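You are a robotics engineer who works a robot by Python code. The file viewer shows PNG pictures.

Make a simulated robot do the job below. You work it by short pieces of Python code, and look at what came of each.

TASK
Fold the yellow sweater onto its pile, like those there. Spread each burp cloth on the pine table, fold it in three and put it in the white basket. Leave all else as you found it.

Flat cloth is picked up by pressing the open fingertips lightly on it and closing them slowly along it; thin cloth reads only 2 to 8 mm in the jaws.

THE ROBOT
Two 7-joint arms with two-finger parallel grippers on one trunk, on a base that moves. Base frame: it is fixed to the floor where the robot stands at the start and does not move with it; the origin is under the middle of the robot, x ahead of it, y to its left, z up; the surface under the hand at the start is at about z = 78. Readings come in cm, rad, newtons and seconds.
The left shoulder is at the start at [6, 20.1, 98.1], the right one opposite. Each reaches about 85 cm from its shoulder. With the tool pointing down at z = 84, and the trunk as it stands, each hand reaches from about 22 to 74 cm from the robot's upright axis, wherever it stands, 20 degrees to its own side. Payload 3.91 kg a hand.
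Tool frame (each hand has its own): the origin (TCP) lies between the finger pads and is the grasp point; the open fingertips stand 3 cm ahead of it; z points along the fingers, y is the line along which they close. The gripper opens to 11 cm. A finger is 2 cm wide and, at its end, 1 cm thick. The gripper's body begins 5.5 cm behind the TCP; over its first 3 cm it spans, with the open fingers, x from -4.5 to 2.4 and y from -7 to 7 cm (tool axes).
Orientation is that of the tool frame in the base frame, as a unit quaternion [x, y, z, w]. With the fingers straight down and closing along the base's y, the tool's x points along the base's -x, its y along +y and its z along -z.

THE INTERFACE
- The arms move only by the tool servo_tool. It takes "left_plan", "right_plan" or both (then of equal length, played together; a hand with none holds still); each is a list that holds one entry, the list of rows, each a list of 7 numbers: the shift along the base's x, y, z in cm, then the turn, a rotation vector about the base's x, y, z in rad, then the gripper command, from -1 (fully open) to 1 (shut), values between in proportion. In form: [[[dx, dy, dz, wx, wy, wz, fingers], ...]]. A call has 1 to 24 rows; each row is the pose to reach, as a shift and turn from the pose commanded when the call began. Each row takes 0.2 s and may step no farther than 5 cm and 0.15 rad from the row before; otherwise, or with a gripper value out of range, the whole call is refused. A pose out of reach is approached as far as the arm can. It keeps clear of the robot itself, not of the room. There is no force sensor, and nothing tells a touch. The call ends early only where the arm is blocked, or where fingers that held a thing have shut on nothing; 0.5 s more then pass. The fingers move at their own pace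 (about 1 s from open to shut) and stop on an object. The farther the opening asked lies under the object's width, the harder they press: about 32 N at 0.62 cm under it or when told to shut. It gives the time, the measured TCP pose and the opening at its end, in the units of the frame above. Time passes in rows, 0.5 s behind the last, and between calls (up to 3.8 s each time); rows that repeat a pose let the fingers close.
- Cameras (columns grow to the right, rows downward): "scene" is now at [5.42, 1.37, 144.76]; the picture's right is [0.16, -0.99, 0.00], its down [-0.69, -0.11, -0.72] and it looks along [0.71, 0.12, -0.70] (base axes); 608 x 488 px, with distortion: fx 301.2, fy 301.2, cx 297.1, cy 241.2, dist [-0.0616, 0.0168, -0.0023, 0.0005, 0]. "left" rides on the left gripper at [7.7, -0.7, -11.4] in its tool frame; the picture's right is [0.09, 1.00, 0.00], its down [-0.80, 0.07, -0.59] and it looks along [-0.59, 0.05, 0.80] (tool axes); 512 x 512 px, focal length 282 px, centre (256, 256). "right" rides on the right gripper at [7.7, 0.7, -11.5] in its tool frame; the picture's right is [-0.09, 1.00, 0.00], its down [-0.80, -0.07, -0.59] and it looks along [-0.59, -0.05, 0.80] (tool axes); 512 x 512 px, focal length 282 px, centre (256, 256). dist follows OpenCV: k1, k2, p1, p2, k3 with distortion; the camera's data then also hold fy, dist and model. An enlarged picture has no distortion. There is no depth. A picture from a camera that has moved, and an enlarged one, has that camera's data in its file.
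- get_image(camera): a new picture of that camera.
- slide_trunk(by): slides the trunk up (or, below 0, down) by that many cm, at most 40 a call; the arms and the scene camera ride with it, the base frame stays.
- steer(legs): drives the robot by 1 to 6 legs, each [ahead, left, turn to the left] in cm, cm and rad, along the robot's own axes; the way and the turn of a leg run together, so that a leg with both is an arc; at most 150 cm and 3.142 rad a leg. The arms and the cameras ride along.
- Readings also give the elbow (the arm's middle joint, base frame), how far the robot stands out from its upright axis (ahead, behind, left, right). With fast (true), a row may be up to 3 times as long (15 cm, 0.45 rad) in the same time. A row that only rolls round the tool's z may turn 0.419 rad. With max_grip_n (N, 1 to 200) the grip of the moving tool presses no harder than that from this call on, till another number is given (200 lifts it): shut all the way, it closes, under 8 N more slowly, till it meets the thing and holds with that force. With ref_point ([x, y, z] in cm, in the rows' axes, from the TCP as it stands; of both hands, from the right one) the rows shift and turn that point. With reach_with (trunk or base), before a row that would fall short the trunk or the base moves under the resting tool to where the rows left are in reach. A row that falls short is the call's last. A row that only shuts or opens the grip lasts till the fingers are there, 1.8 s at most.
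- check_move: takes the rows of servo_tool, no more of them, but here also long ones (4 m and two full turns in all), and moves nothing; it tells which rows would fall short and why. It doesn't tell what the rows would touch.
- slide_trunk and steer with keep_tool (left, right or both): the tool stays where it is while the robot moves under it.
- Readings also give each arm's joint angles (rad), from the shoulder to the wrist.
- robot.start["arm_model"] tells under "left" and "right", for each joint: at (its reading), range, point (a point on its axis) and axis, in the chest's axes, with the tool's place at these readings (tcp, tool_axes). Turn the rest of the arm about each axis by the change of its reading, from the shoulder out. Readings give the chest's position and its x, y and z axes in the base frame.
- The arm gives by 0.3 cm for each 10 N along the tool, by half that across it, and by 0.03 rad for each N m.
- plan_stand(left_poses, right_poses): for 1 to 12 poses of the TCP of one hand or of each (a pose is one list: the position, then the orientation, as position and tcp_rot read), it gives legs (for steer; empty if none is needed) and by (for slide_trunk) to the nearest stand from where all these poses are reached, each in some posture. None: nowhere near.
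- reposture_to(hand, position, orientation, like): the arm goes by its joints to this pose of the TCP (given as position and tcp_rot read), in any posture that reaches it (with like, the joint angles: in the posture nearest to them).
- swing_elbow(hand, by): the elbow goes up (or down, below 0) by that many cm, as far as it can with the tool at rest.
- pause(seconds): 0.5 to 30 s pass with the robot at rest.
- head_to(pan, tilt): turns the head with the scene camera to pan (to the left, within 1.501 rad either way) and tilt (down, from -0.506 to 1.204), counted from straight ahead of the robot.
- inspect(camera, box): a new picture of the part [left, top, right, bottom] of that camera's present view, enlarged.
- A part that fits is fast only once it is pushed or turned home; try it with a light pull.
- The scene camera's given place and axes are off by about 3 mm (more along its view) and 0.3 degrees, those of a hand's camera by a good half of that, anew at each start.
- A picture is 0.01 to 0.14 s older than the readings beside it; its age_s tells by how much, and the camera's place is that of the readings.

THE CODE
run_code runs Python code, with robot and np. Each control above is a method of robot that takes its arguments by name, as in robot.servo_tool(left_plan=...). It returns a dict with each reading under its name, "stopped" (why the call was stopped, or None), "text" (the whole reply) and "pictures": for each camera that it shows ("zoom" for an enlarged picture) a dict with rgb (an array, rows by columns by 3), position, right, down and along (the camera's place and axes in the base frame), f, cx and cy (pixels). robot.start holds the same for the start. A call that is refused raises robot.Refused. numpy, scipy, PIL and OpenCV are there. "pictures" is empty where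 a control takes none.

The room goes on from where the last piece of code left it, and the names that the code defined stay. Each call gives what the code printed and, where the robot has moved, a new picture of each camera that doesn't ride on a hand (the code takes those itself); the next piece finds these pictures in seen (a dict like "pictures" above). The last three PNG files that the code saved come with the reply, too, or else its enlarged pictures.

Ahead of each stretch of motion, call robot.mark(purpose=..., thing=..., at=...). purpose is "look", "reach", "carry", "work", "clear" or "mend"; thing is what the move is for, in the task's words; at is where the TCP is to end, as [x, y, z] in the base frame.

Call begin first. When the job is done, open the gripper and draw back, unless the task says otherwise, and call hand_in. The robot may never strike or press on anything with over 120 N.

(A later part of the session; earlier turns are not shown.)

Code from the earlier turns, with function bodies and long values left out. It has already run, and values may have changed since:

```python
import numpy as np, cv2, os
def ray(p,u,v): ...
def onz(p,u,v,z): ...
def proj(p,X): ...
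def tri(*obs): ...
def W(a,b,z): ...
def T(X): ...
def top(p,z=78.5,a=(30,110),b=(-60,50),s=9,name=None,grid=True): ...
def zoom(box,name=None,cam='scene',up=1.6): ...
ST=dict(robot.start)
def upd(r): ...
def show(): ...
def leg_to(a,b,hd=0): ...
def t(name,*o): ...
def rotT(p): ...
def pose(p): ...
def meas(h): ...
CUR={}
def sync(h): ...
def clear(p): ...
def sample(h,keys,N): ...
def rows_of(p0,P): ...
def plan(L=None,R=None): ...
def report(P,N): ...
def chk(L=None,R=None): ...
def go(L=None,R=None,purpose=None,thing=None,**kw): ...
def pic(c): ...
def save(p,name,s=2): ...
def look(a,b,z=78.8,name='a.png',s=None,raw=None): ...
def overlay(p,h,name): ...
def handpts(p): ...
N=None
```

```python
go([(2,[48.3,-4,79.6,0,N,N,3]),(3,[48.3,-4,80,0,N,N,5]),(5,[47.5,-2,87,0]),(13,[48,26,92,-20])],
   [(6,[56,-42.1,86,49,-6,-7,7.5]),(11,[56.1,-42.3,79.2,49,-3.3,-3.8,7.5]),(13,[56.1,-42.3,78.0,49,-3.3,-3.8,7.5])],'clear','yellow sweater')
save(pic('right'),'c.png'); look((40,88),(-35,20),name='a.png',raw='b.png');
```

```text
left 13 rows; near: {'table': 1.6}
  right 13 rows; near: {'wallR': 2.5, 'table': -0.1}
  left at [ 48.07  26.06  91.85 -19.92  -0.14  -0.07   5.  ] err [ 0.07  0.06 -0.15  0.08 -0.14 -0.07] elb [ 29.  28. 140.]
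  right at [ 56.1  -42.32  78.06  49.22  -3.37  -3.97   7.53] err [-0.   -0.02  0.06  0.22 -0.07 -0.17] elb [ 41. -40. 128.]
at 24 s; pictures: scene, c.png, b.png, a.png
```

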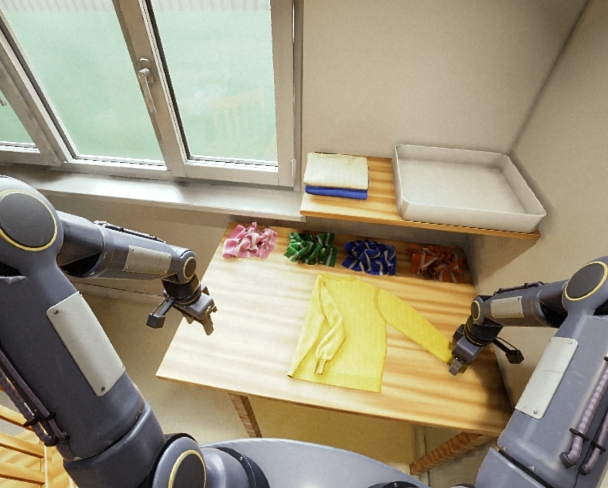

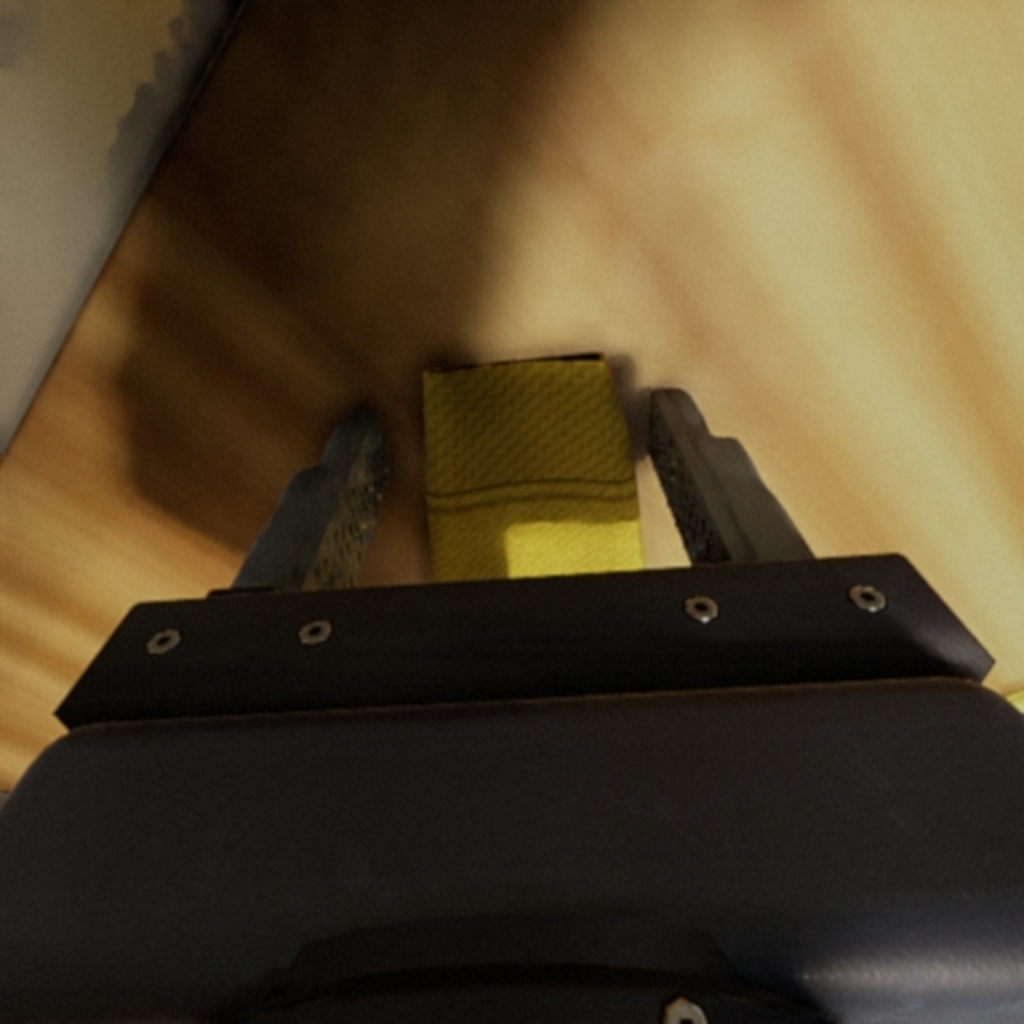

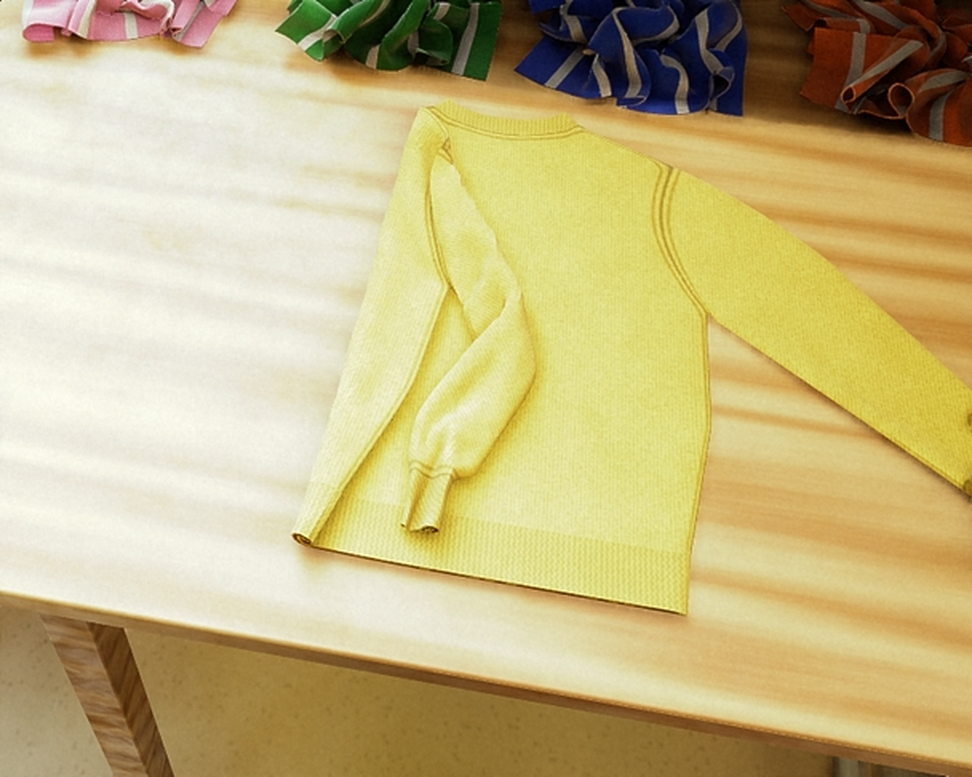

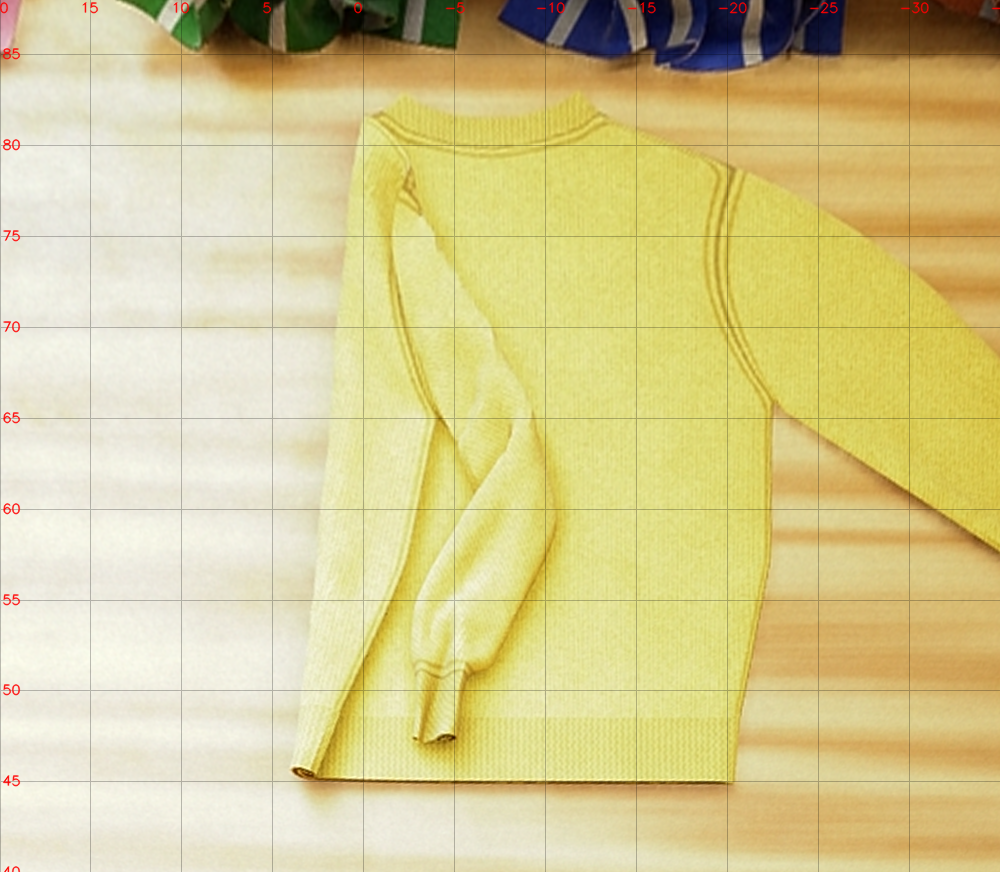

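```python
go(None,[(1,[N,N,78.03,N,N,N,6.3]),(8,[N,N,78.03,N,N,N,0]),(10,[N,N,78.03,N,N,N,0]),(13,[55.8,-39,85,49,0,0]),(17,[57,-27,96,35]),(20,[60,-16,98,12]),(24,[62.5,-3,95,-15]),(28,[63.5,7,88,-35])],'work','yellow sweater')
top(pic('right'),79.2,(40,88),(-35,20),18,'c.png'); look((40,88),(-35,20),name='a.png',raw='b.png');
```

```text
right 28 rows; near: {'wallR': 2.5, 'table': -0.1}
  right at [ 63.53   7.12  87.95 -34.55   0.     0.     0.49] err [ 0.03  0.12 -0.05  0.45  0.    0.  ] elb [ 41.  -9. 127.]
at 33 s; pictures: scene, c.png, b.png, a.png
```

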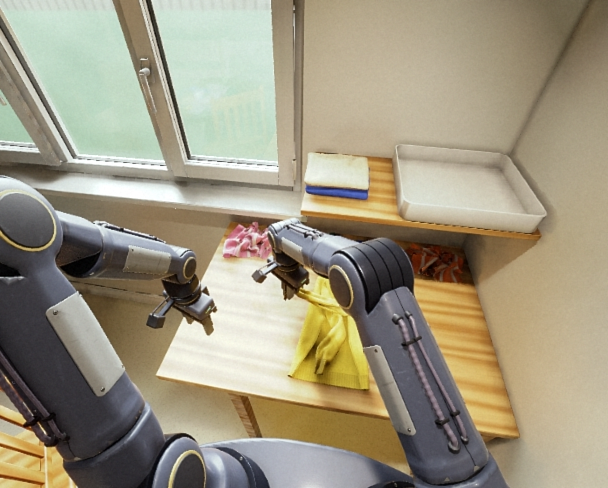

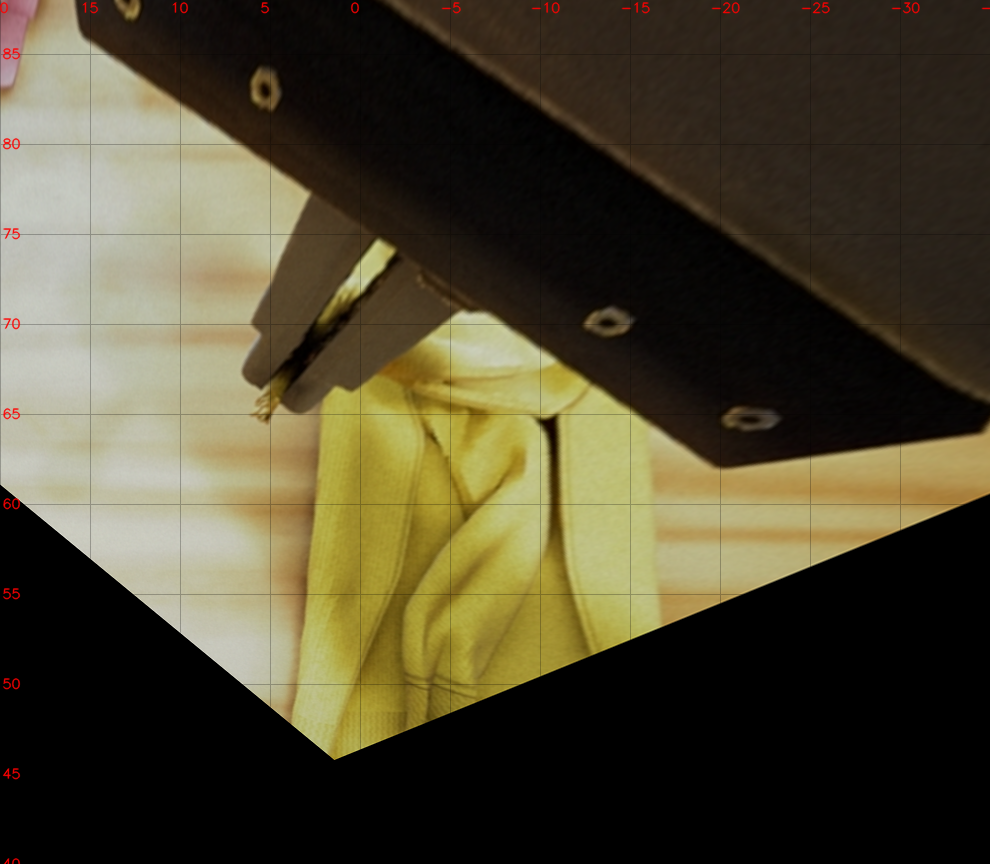

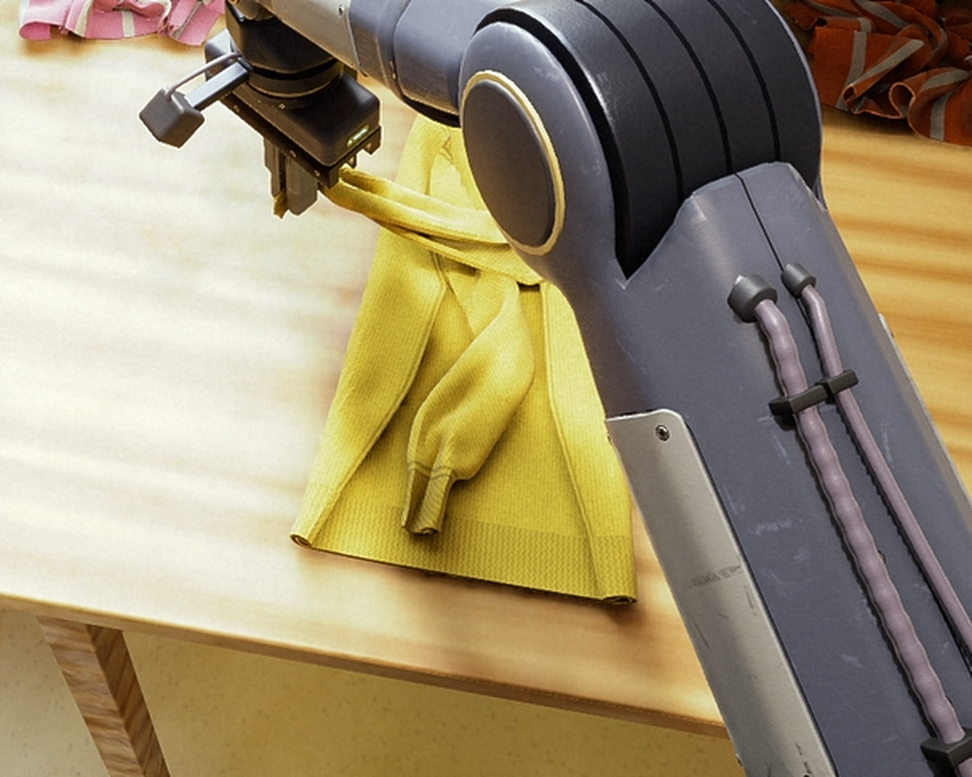

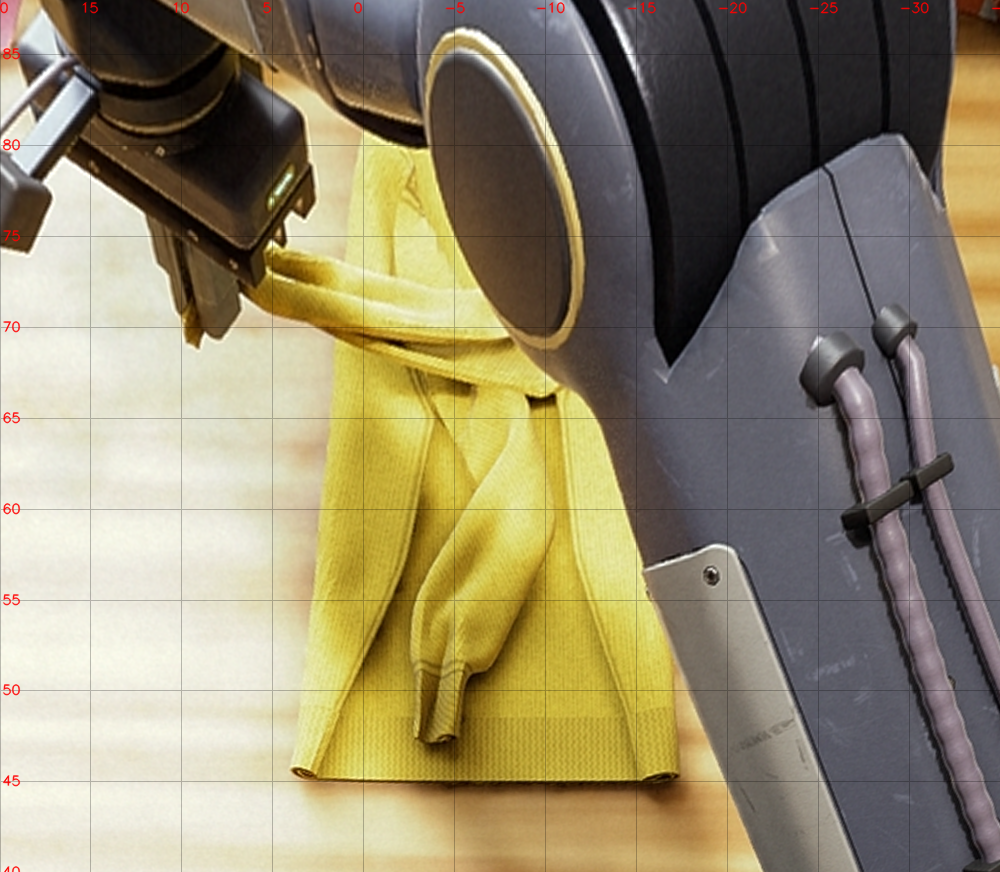

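```python
go(None,[(3,[64.5,9.6,86,-35]),(7,[58,2,87.5,-22]),(11,[51,-7,84,-5]),(14,[49,-9.5,80.2,0]),(16,[48.8,-9.5,79.8,0,N,N,3]),(17,[N,N,80.2,N,N,N,5]),(19,[48,-11,87])],'work','yellow sweater')
go(None,[(6,[47,-30,92,20])],'clear','yellow sweater')
look((40,88),(-35,20),name='a.png',raw='b.png');
```

```text
right 19 rows; near: {'table': 1.8}
  hands apart 6.8
  right at [ 47.96 -11.    86.94   0.31  -0.05  -0.34   5.  ] err [-0.04  0.   -0.06  0.31 -0.05 -0.34] elb [ 37. -21. 138.]
  right 6 rows; near: {}
  right at [ 47.07 -30.03  92.01  20.23   0.11   0.     5.  ] err [ 0.07 -0.03  0.01  0.23  0.11  0.  ] elb [ 30. -35. 141.]
at 41 s; pictures: scene, b.png, a.png
```

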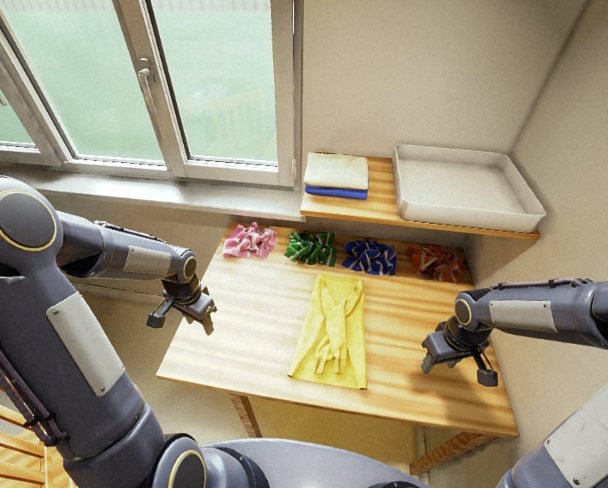

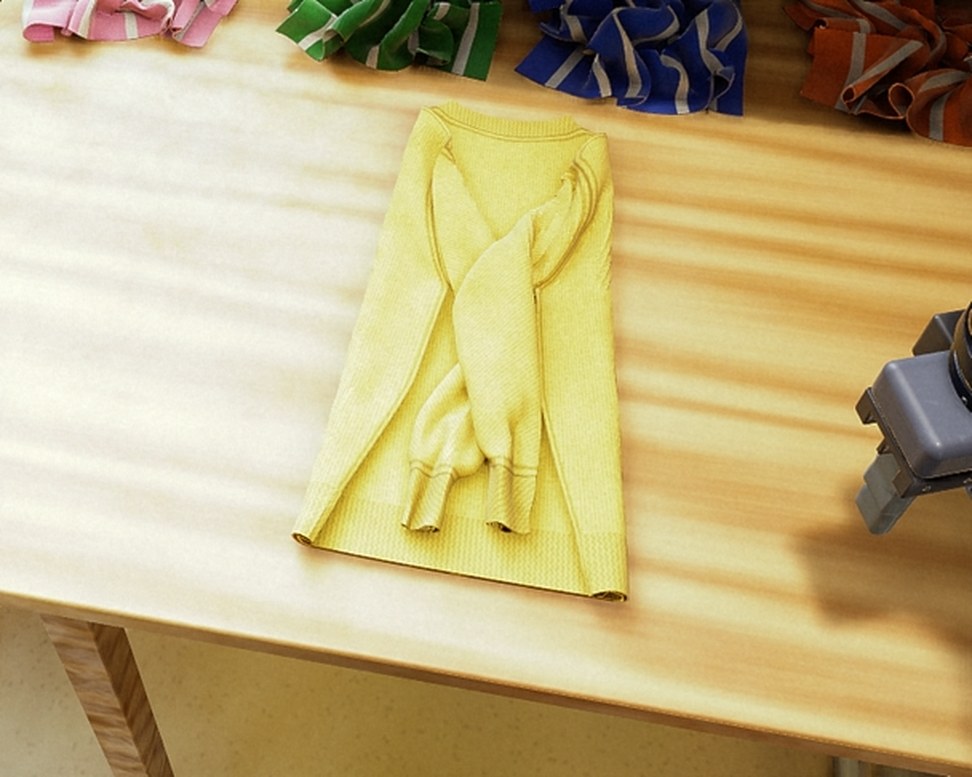

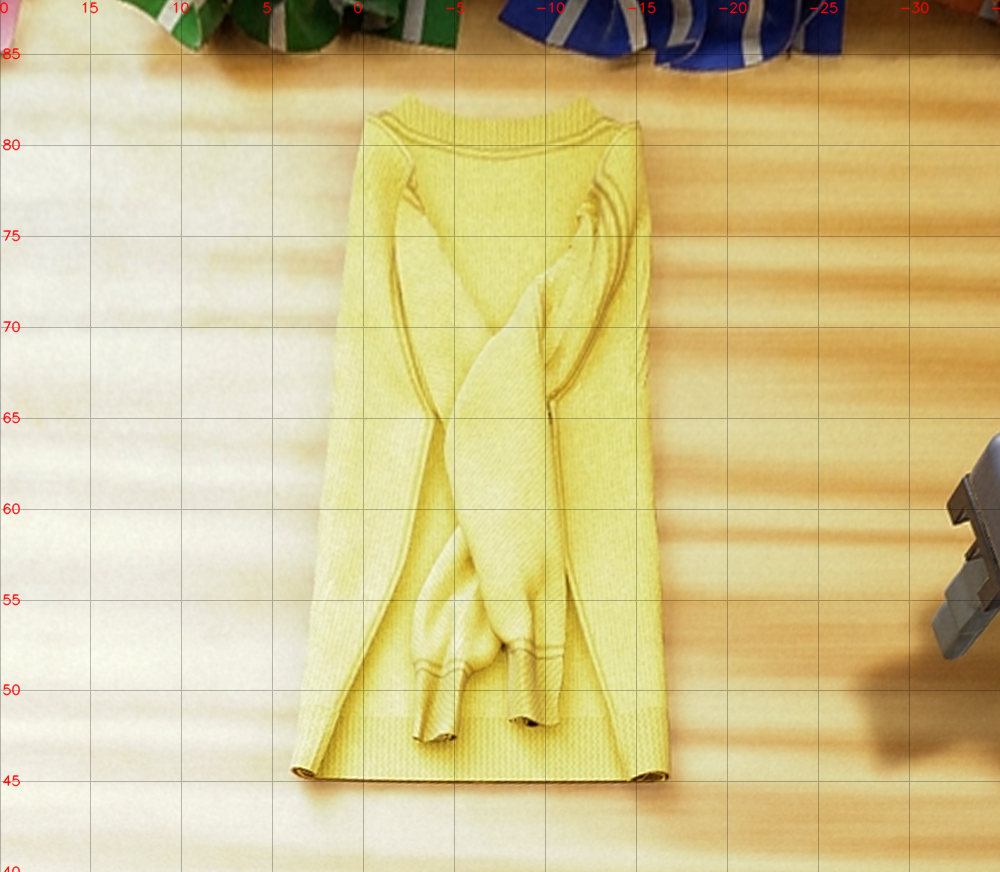

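```python
go([(6,[46.5,6,85,0,0,0,3.8]),(9,[46.5,2.9,80.5]),(11,[46.5,2.8,78.55])],None,'reach','yellow sweater')
save(pic('left'),'c.png')
```

```text
left 11 rows; near: {'table': 0.5}
  left at [46.52  2.88 78.5   0.08 -0.08  0.24  3.71] err [ 0.02  0.08 -0.05  0.08 -0.08  0.24] elb [ 42.   8. 132.]
at 44 s; pictures: scene, c.png
```

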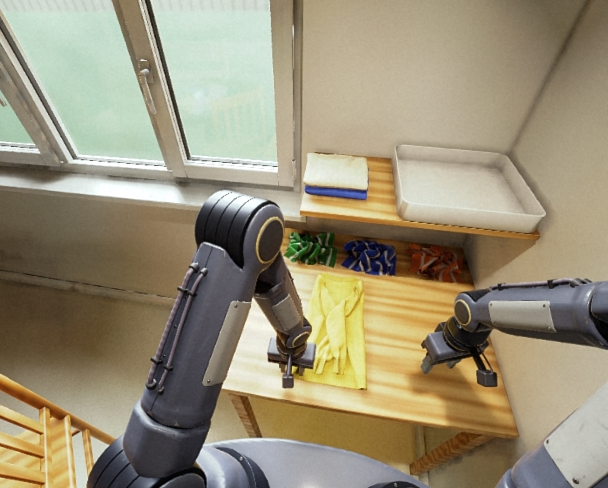

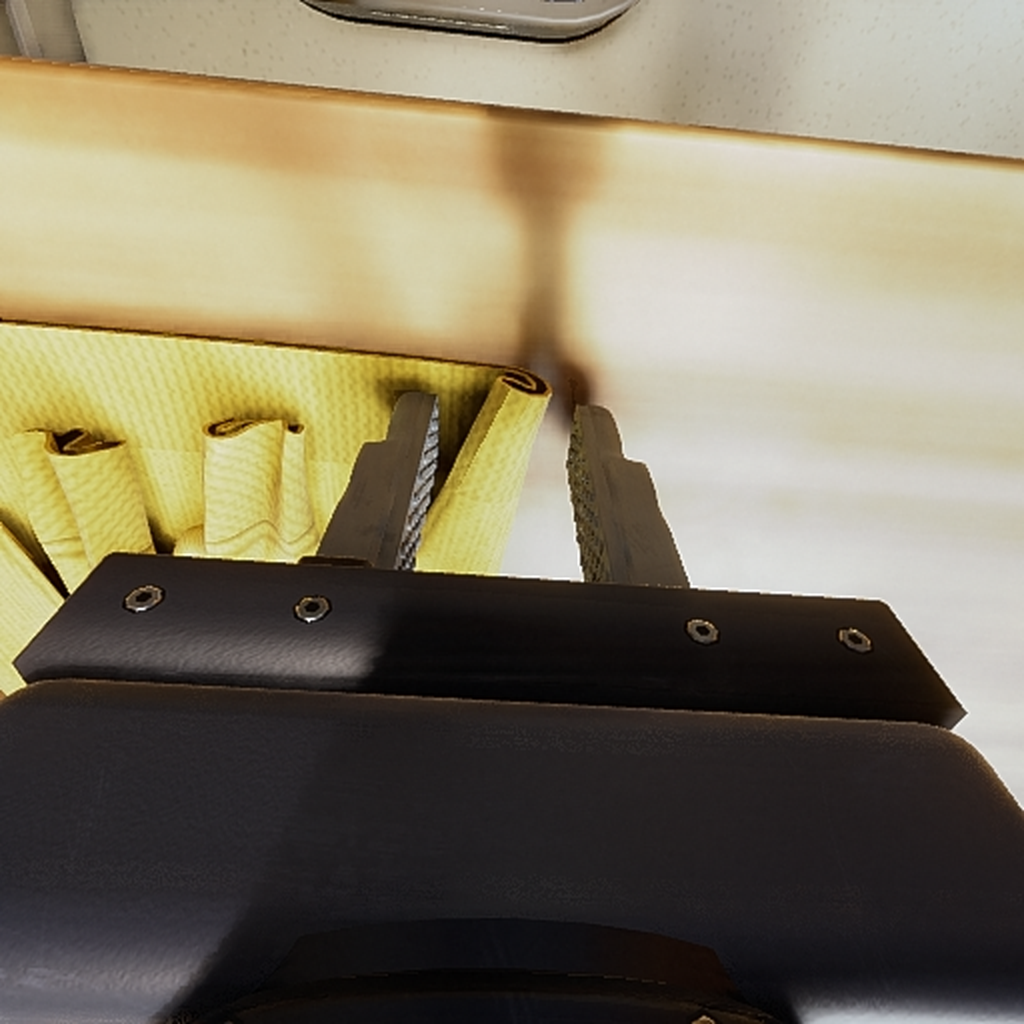

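```python
Lp=pic('left')
for u,v in [(530,42),(600,28),(638,0),(400,27),(303,2)]: print([T(onz(Lp,u/2,v/2,z)) for z in (3,15)])
go([(5,[N,2.7,78.5,N,N,N,0]),(7,[N,N,N,N,N,N,0]),(10,[46.5,1.2,81.3,0,0,10]),(13,[46.5,-1.2,80.2,0,0,25])],None,'work','yellow sweater')
save(pic('left'),'c.png'); look((40,62),(-22,12),name='a.png');
```

```text
[array([33.49,  4.17,  3.  ]), array([34.23,  3.91, 15.  ])]
[array([31.41, 12.48,  3.  ]), array([32.43, 11.11, 15.  ])]
[array([28.5 , 16.51,  3.  ]), array([29.9, 14.6, 15. ])]
[array([ 33.54, -11.66,   3.  ]), array([34.27, -9.82, 15.  ])]
[array([ 32.32, -23.06,   3.  ]), array([ 33.21, -19.69,  15.  ])]
  left 13 rows; near: {'table': 0.5}
  hands apart 5.7
  left at [46.53 -1.16 80.15  0.36  0.18 24.94  0.32] err [ 0.03  0.04 -0.05  0.36  0.18 -0.06] elb [ 36.  -5. 130.]
at 48 s; pictures: scene, c.png, a.png
```

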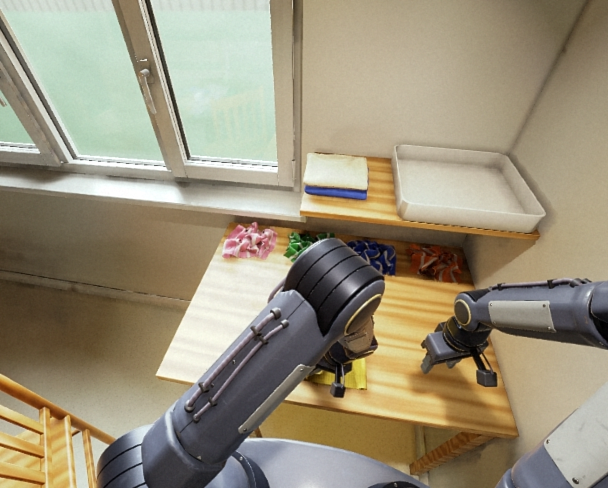

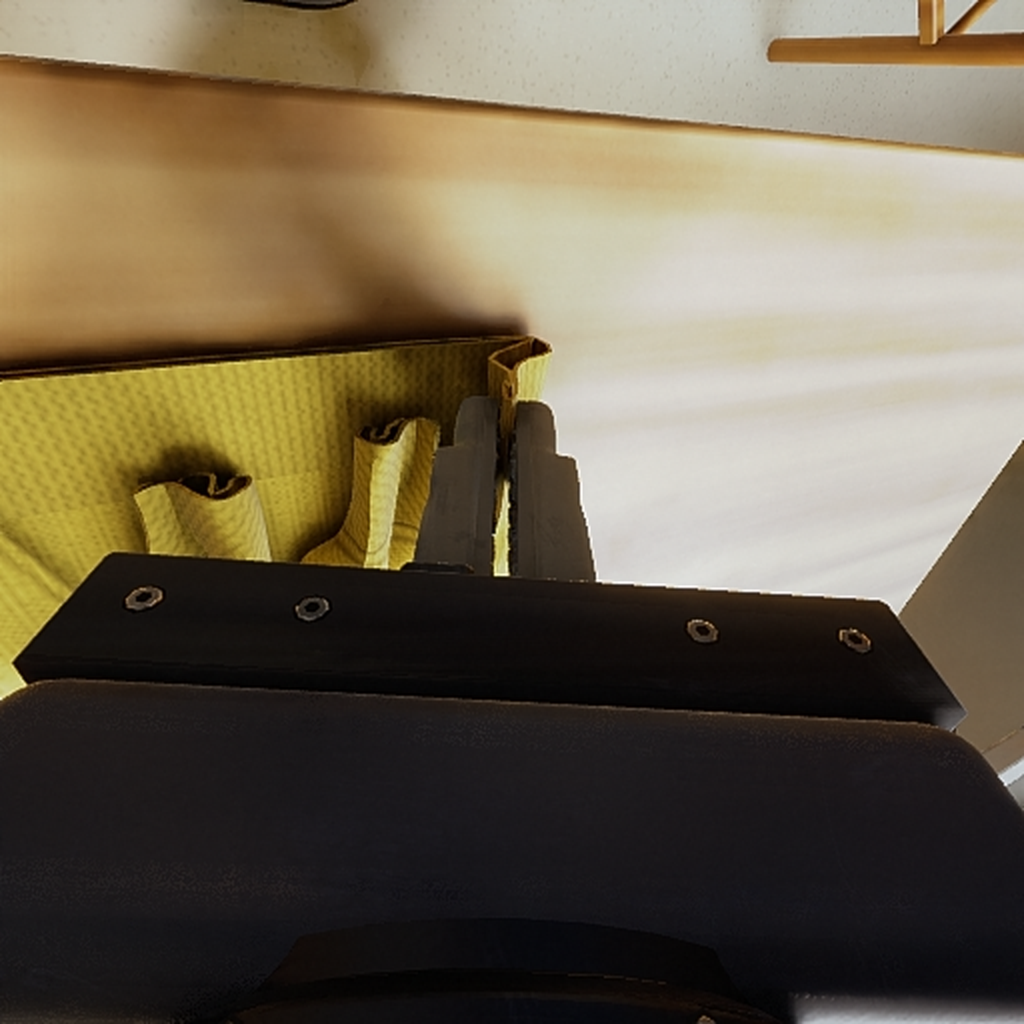

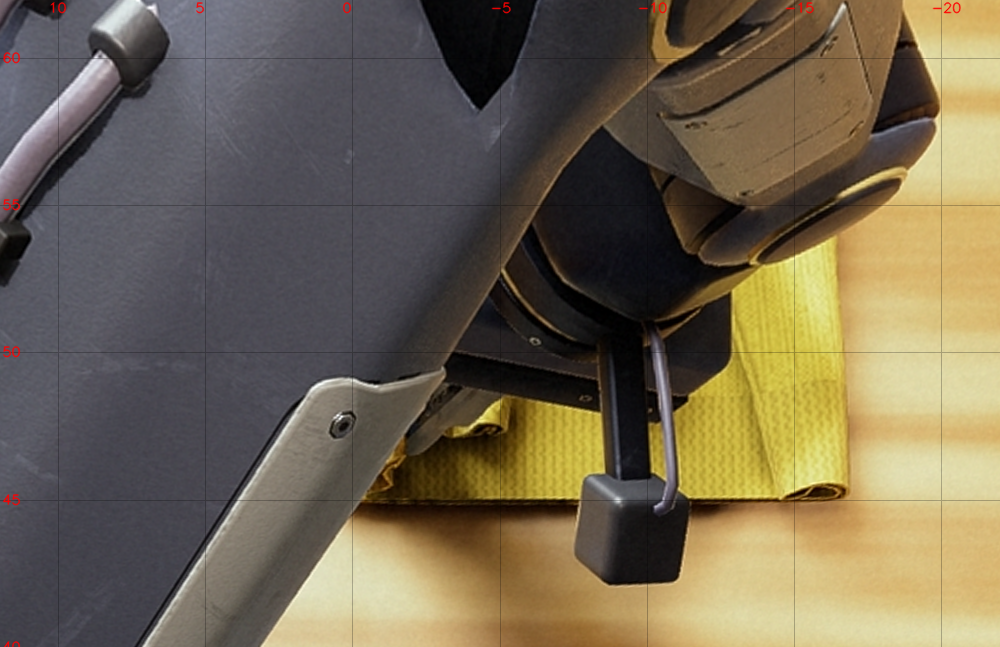

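```python
top(pic('left'),78.8,(40,56),(-16,8),40,'a.png');
```

```text
at 48 s; pictures: a.png
```

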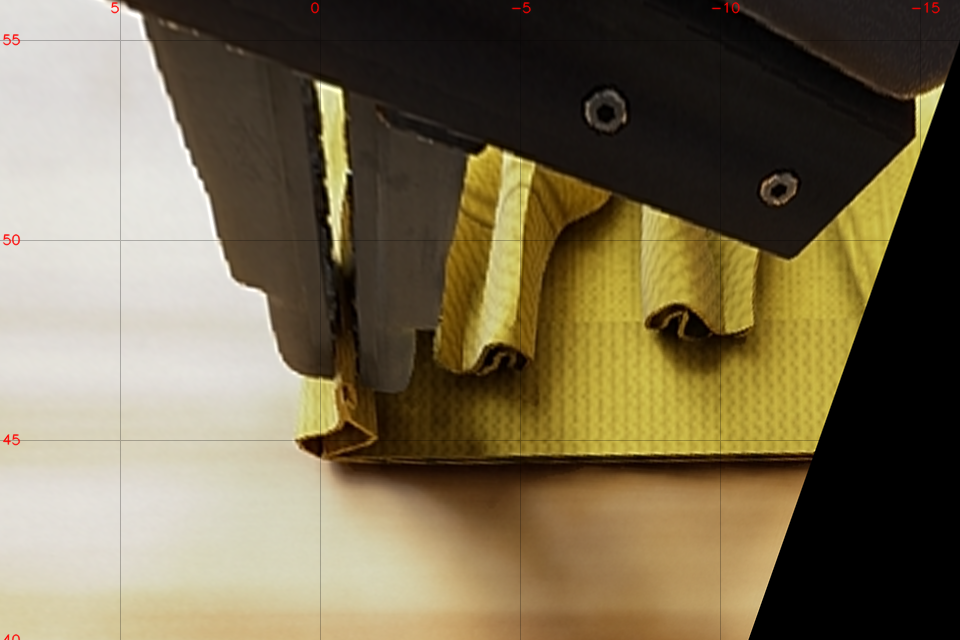

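```python
go([(2,[46.6,-1.4,79.1,0,0,25,0]),(3,[N,N,79.1,N,N,N,2.0]),(4,[46.6,-1.6,80,0,0,22,2.0]),(7,[48,0,86,-15,0,8,3]),(15,[66,8,85,-80,0,-15,3.8])],
   [(6,[46.5,-28,90,5,0,0,3.6]),(14,[45.6,-16,84,-55,2,0]),(19,[45.6,-7.3,80.5,-90,4,0])],'reach','yellow sweater',hand='right')
save(pic('right'),'c.png'); look((40,88),(-35,20),name='a.png',raw='b.png');
```

```text
left 24 rows; near: {'table': 0.3}
  right 24 rows; near: {'table': 2.3}
  hands apart 4.8
  left at [ 66.07   8.05  84.96 -80.03   0.02 -15.07   3.78] err [ 0.07  0.05 -0.04 -0.03  0.02 -0.07] elb [ 44.  28. 125.]
  right at [ 45.59  -7.34  80.41 -89.67   3.67  -0.12   3.6 ] err [-0.01 -0.04 -0.09  0.33 -0.33 -0.12] elb [ 35.  -9. 134.]
at 54 s; pictures: scene, c.png, b.png, a.png
```

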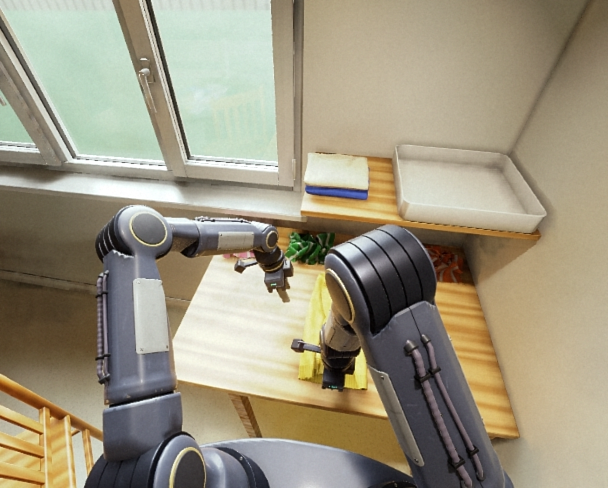

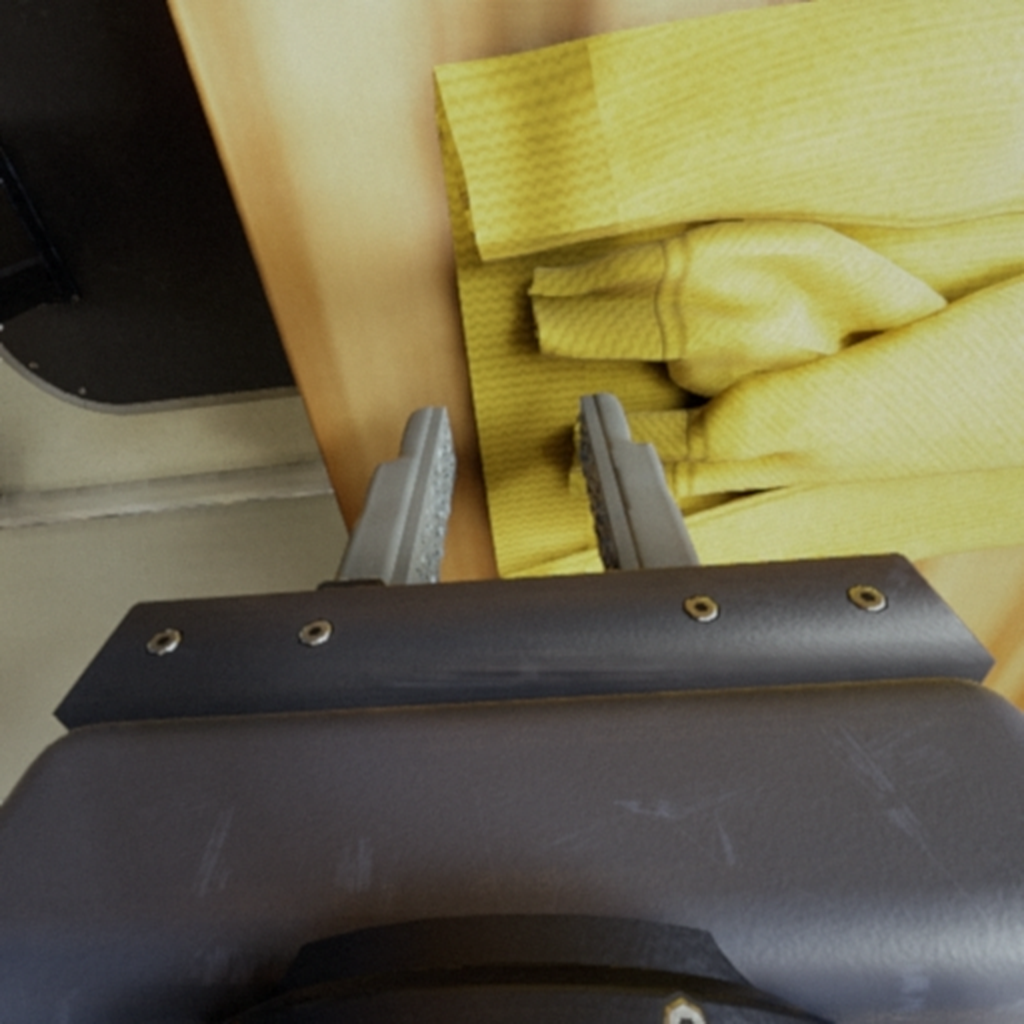

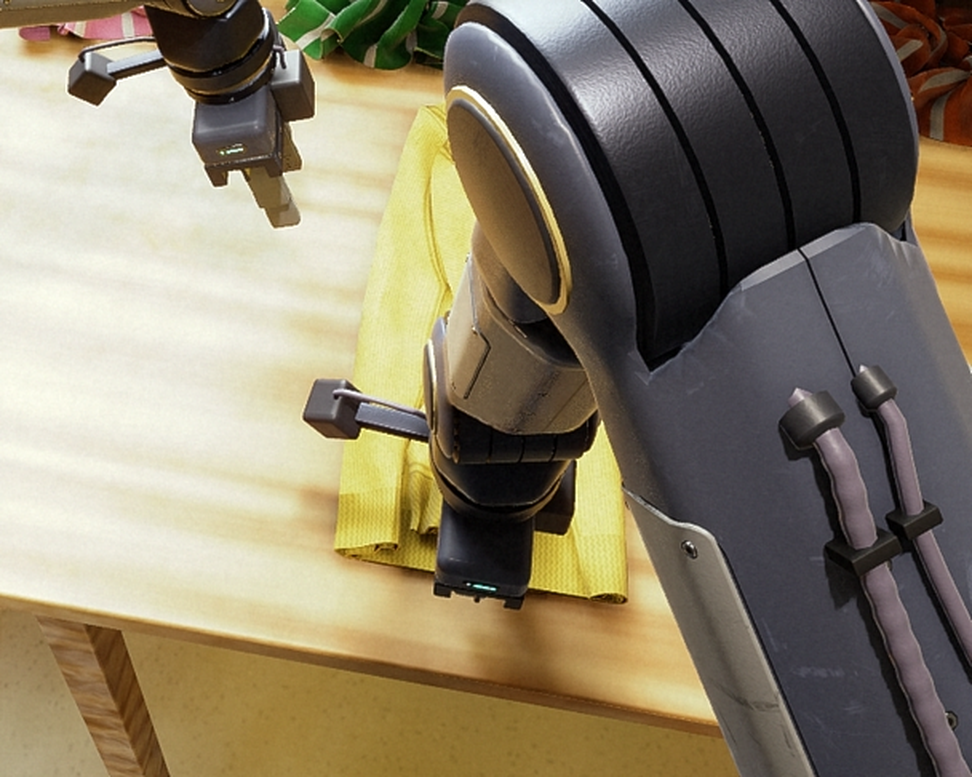

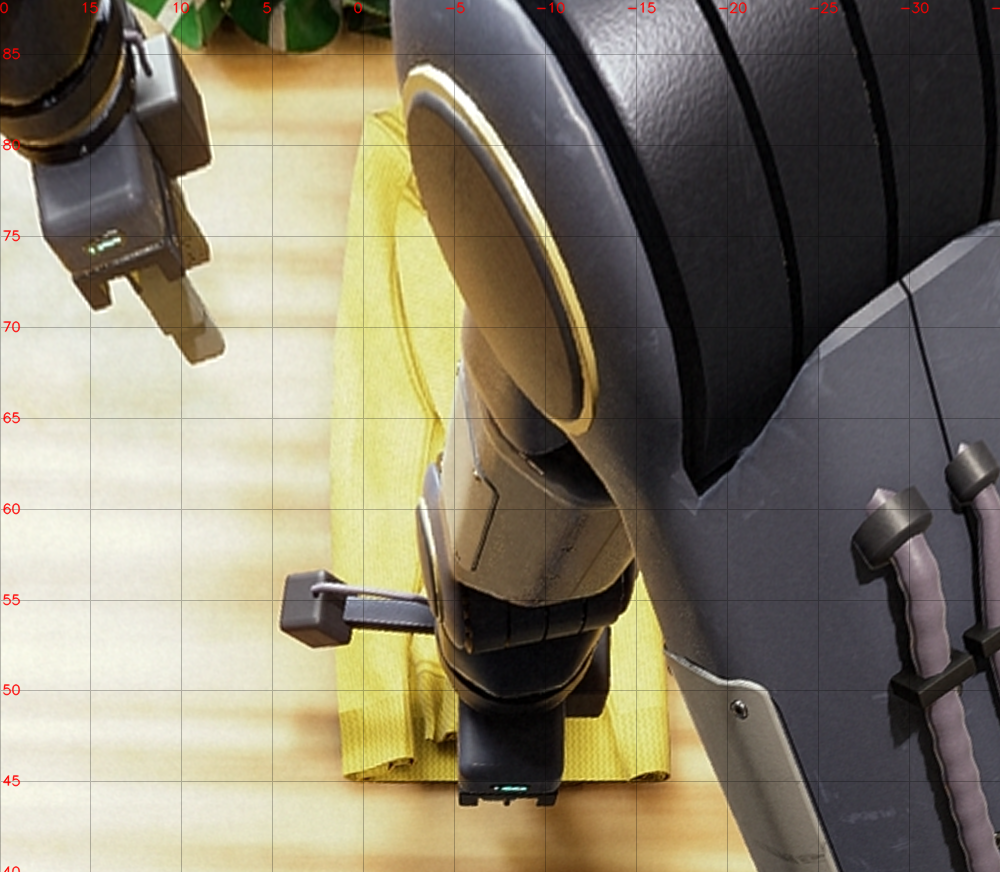

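```python
go(None,[(3,[45.5,-7.3,78.15]),(4,[45.5,-7.3,78.1]),(9,[45.3,N,78.05,N,3,N,0]),(11,[N,N,N,N,N,N,0]),(13,[44,N,79.2]),(17,[38.5,-7.3,79.5,-90,3])],'work','yellow sweater')
save(pic('right'),'c.png'); top(pic('left'),78.6,(55,85),(-25,15),24,'a.png');
```

```text
right 17 rows; near: {'table': -0.1}
  right at [ 38.48  -7.34  79.46 -89.77   2.77  -0.07   0.24] err [-0.02 -0.04 -0.04  0.23 -0.23 -0.07] elb [ 34.  -8. 134.]
at 58 s; pictures: scene, c.png, a.png
```

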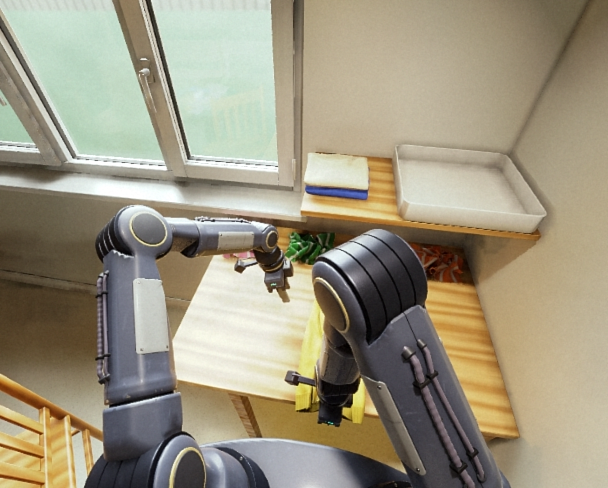

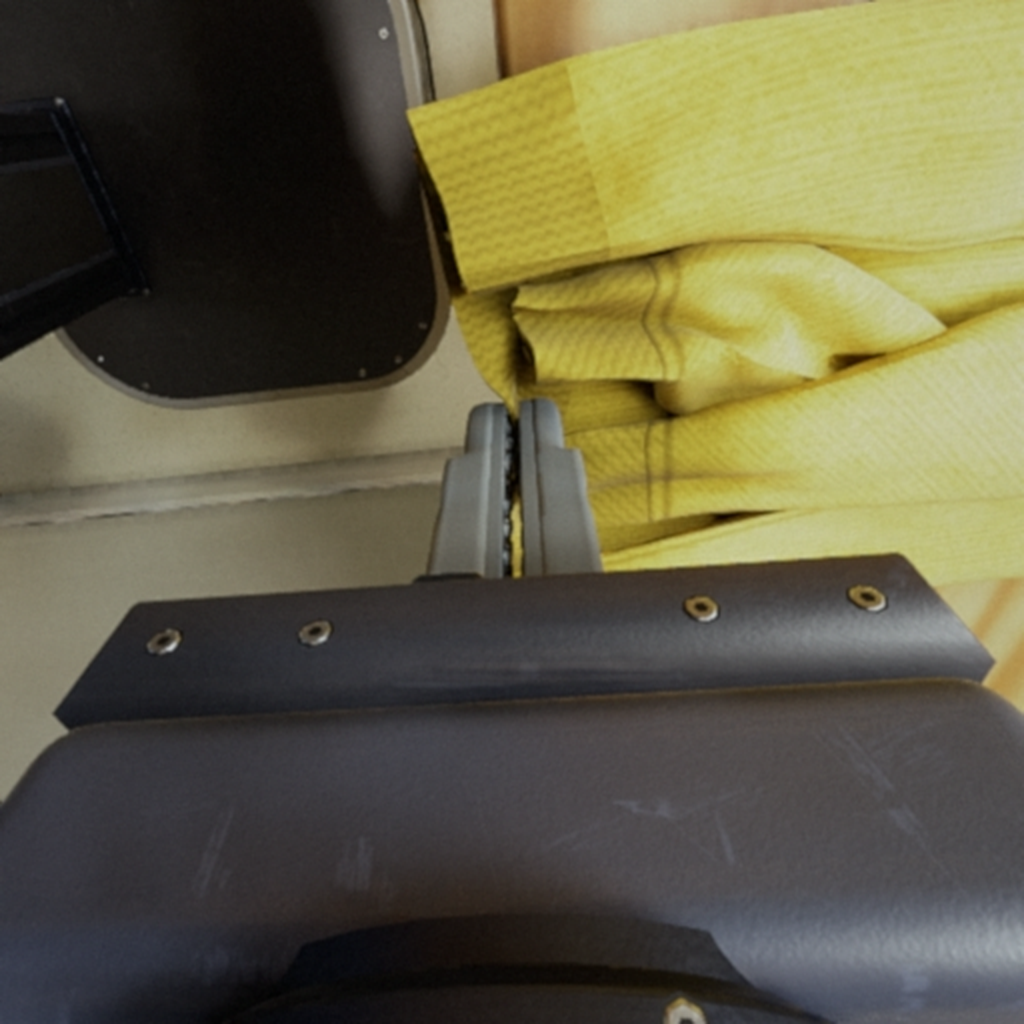

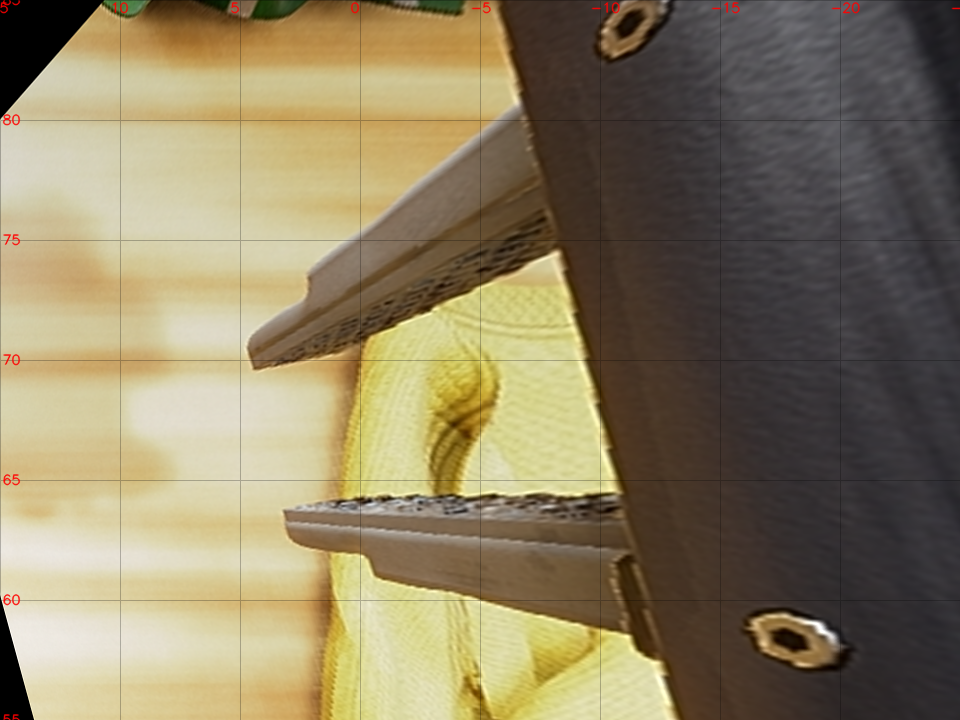

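```python
k_=[(4,[69.5,-3,81.8,-88,0,-15]),(7,[72,-7.3,80,-90,-3,-10]),(10,[72.1,-7.3,78.2,-90,-3.5,-8])]
chk(k_); go(k_,None,'reach','yellow sweater'); save(pic('left'),'c.png')
```

```text
left 10 rows; near: {'shelf': 0.5, 'table': -0.1}
every row is in reach
  left 10 rows; near: {'shelf': 0.5, 'table': -0.1}
  left at [ 72.06  -7.36  78.32 -89.88  -3.48  -8.18   3.74] err [-0.04 -0.06  0.12  0.12  0.02 -0.18] elb [ 49.  11. 114.]
at 60 s; pictures: scene, c.png
```

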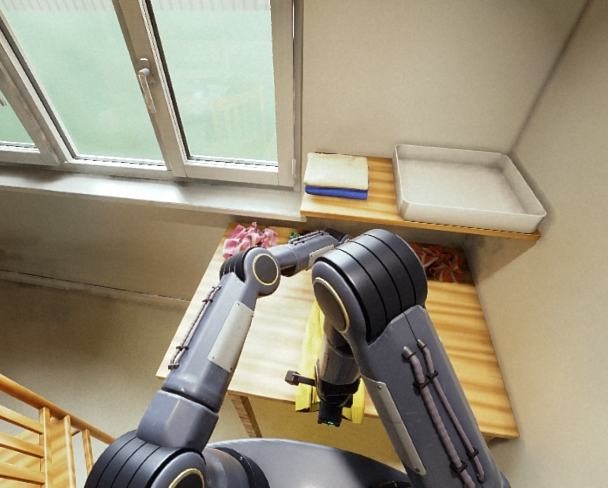

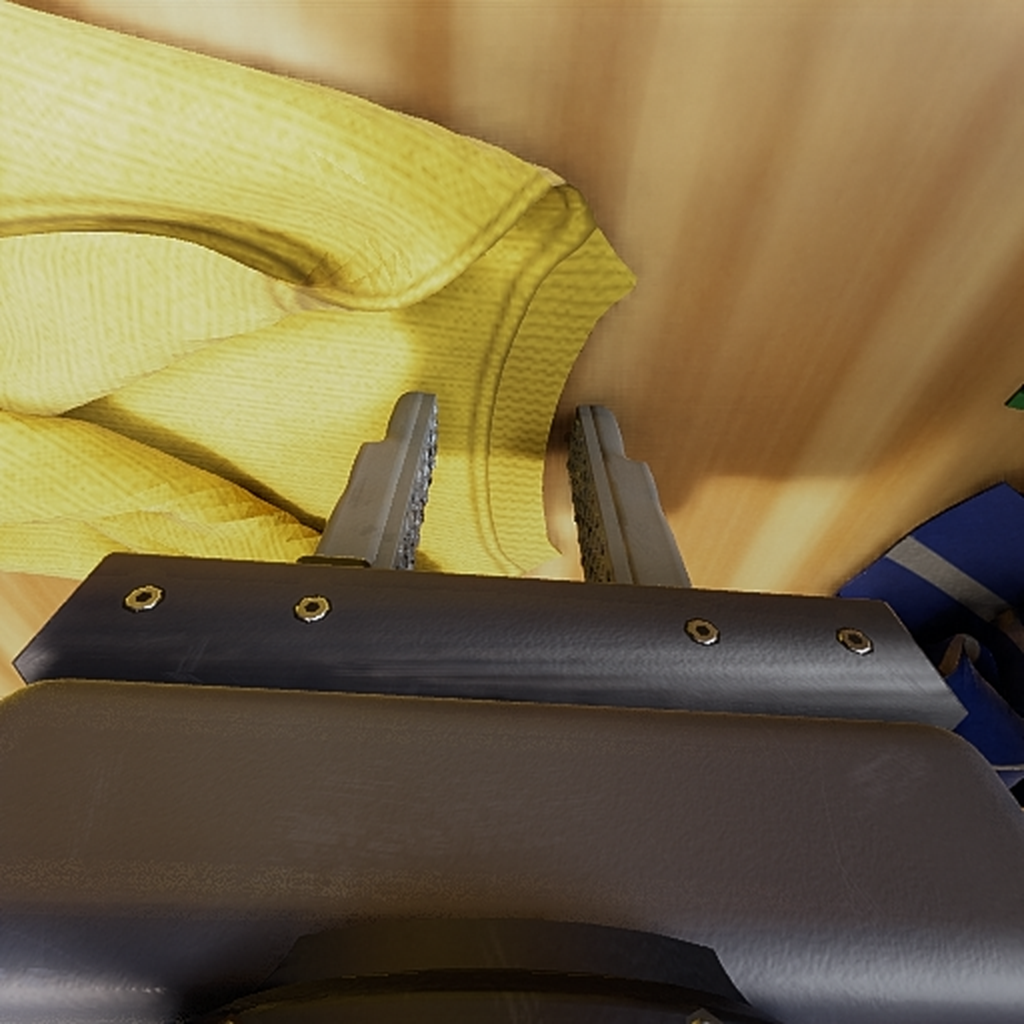

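```python
def report(P,N):
    bad=False
    for h in P:
        C=[clear(p) for p in P[h]]; m={k:round(float(min(c[k] for c in C)),1) for k in C[0]}
        print(' ',h,N,'rows; near:',{k:v for k,v in m.items() if v<4})
        bad|=any(v<(0.8 if k not in('table','pile') else -1.0) for k,v in m.items() if k not in IGN)
    A=P.get('left',[CUR['left']]*N);B=P.get('right',[CUR['right']]*N); m=99
    for p,q in zip(A,B):
        X,r=handpts(p);Y,s=handpts(q); m=min(m,(np.linalg.norm(X[:,None]-Y[None],axis=2)-r[:,None]-s[None]).min())
    if m<8: print('  hands apart',round(m,1))
    return bad or m<1
IGN=set()
def go(L=None,R=None,purpose=None,thing=None,**kw):
    P,N=plan(L,R)
    if report(P,N): raise RuntimeError('too near, nothing moved')
    if purpose:
        h=kw.pop('hand',None) or list(P)[0]; robot.mark(purpose=purpose,thing=thing,at=[round(float(v),1) for v in pose(P[h][-1])[0]])
    nc=int(np.ceil(N/24)); cuts=np.linspace(0,N,nc+1).round().astype(int)
    for i,j in zip(cuts,cuts[1:]):
        r=upd(robot.servo_tool(**{h+'_plan':[rows_of(CUR[h],P[h][i:j])] for h in P},**kw))
        for h in P: CUR[h]=P[h][j-1].copy()
        if r['stopped']:
            print('STOPPED',r['text'])
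            for h in P: sync(h)
            raise RuntimeError('stopped')
    for h in P: print(' ',h,'at',meas(h).round(2),'err',(meas(h)-CUR[h])[:6].round(2),'elb',T(ST[h+'_elbow']).round(0))
    return True
go([(5,[70.7,N,78.18,N,-3,N,0]),(7,[N,N,N,N,N,N,0])],None,'work','yellow sweater')
def swing(ths,t0=0):
    Lk=[];Rk=[]
    for i,th in enumerate(ths):
        ca=np.interp(th,[0,40,90,180],[54.6,58,60,60.5]); c,s=np.cos(np.radians(th)),np.sin(np.radians(th)); tt=t0+(i+1)*2.3
        Lk.append((tt,[ca+16*c,-7.3+16*s,np.interp(th,[0,30],[78.8,79.5]),-90+th,np.interp(th,[0,20],[-3,3]),np.interp(th,[0,60],[-8,0])]))
        Rk.append((tt,[ca-16*c,-7.3-16*s,79.5,-90+th,np.interp(th,[0,90,180],[3,5,28]),0]))
    return Lk,Rk
Lk,Rk=swing([12,28,44,60,76,90]); chk(Lk,Rk); save(pic('left'),'c.png')
```

```text
left 7 rows; near: {'shelf': 2.4, 'table': -0.1}
  left at [ 70.79  -7.28  78.32 -89.81  -2.81  -8.11   0.28] err [ 0.09  0.02  0.14  0.19  0.19 -0.11] elb [ 49.  12. 116.]
  left 14 rows; near: {'shelf': 2.1, 'table': 0.4}
  right 14 rows; near: {'table': 1.4}
every row is in reach
at 61 s; pictures: scene, c.png
```

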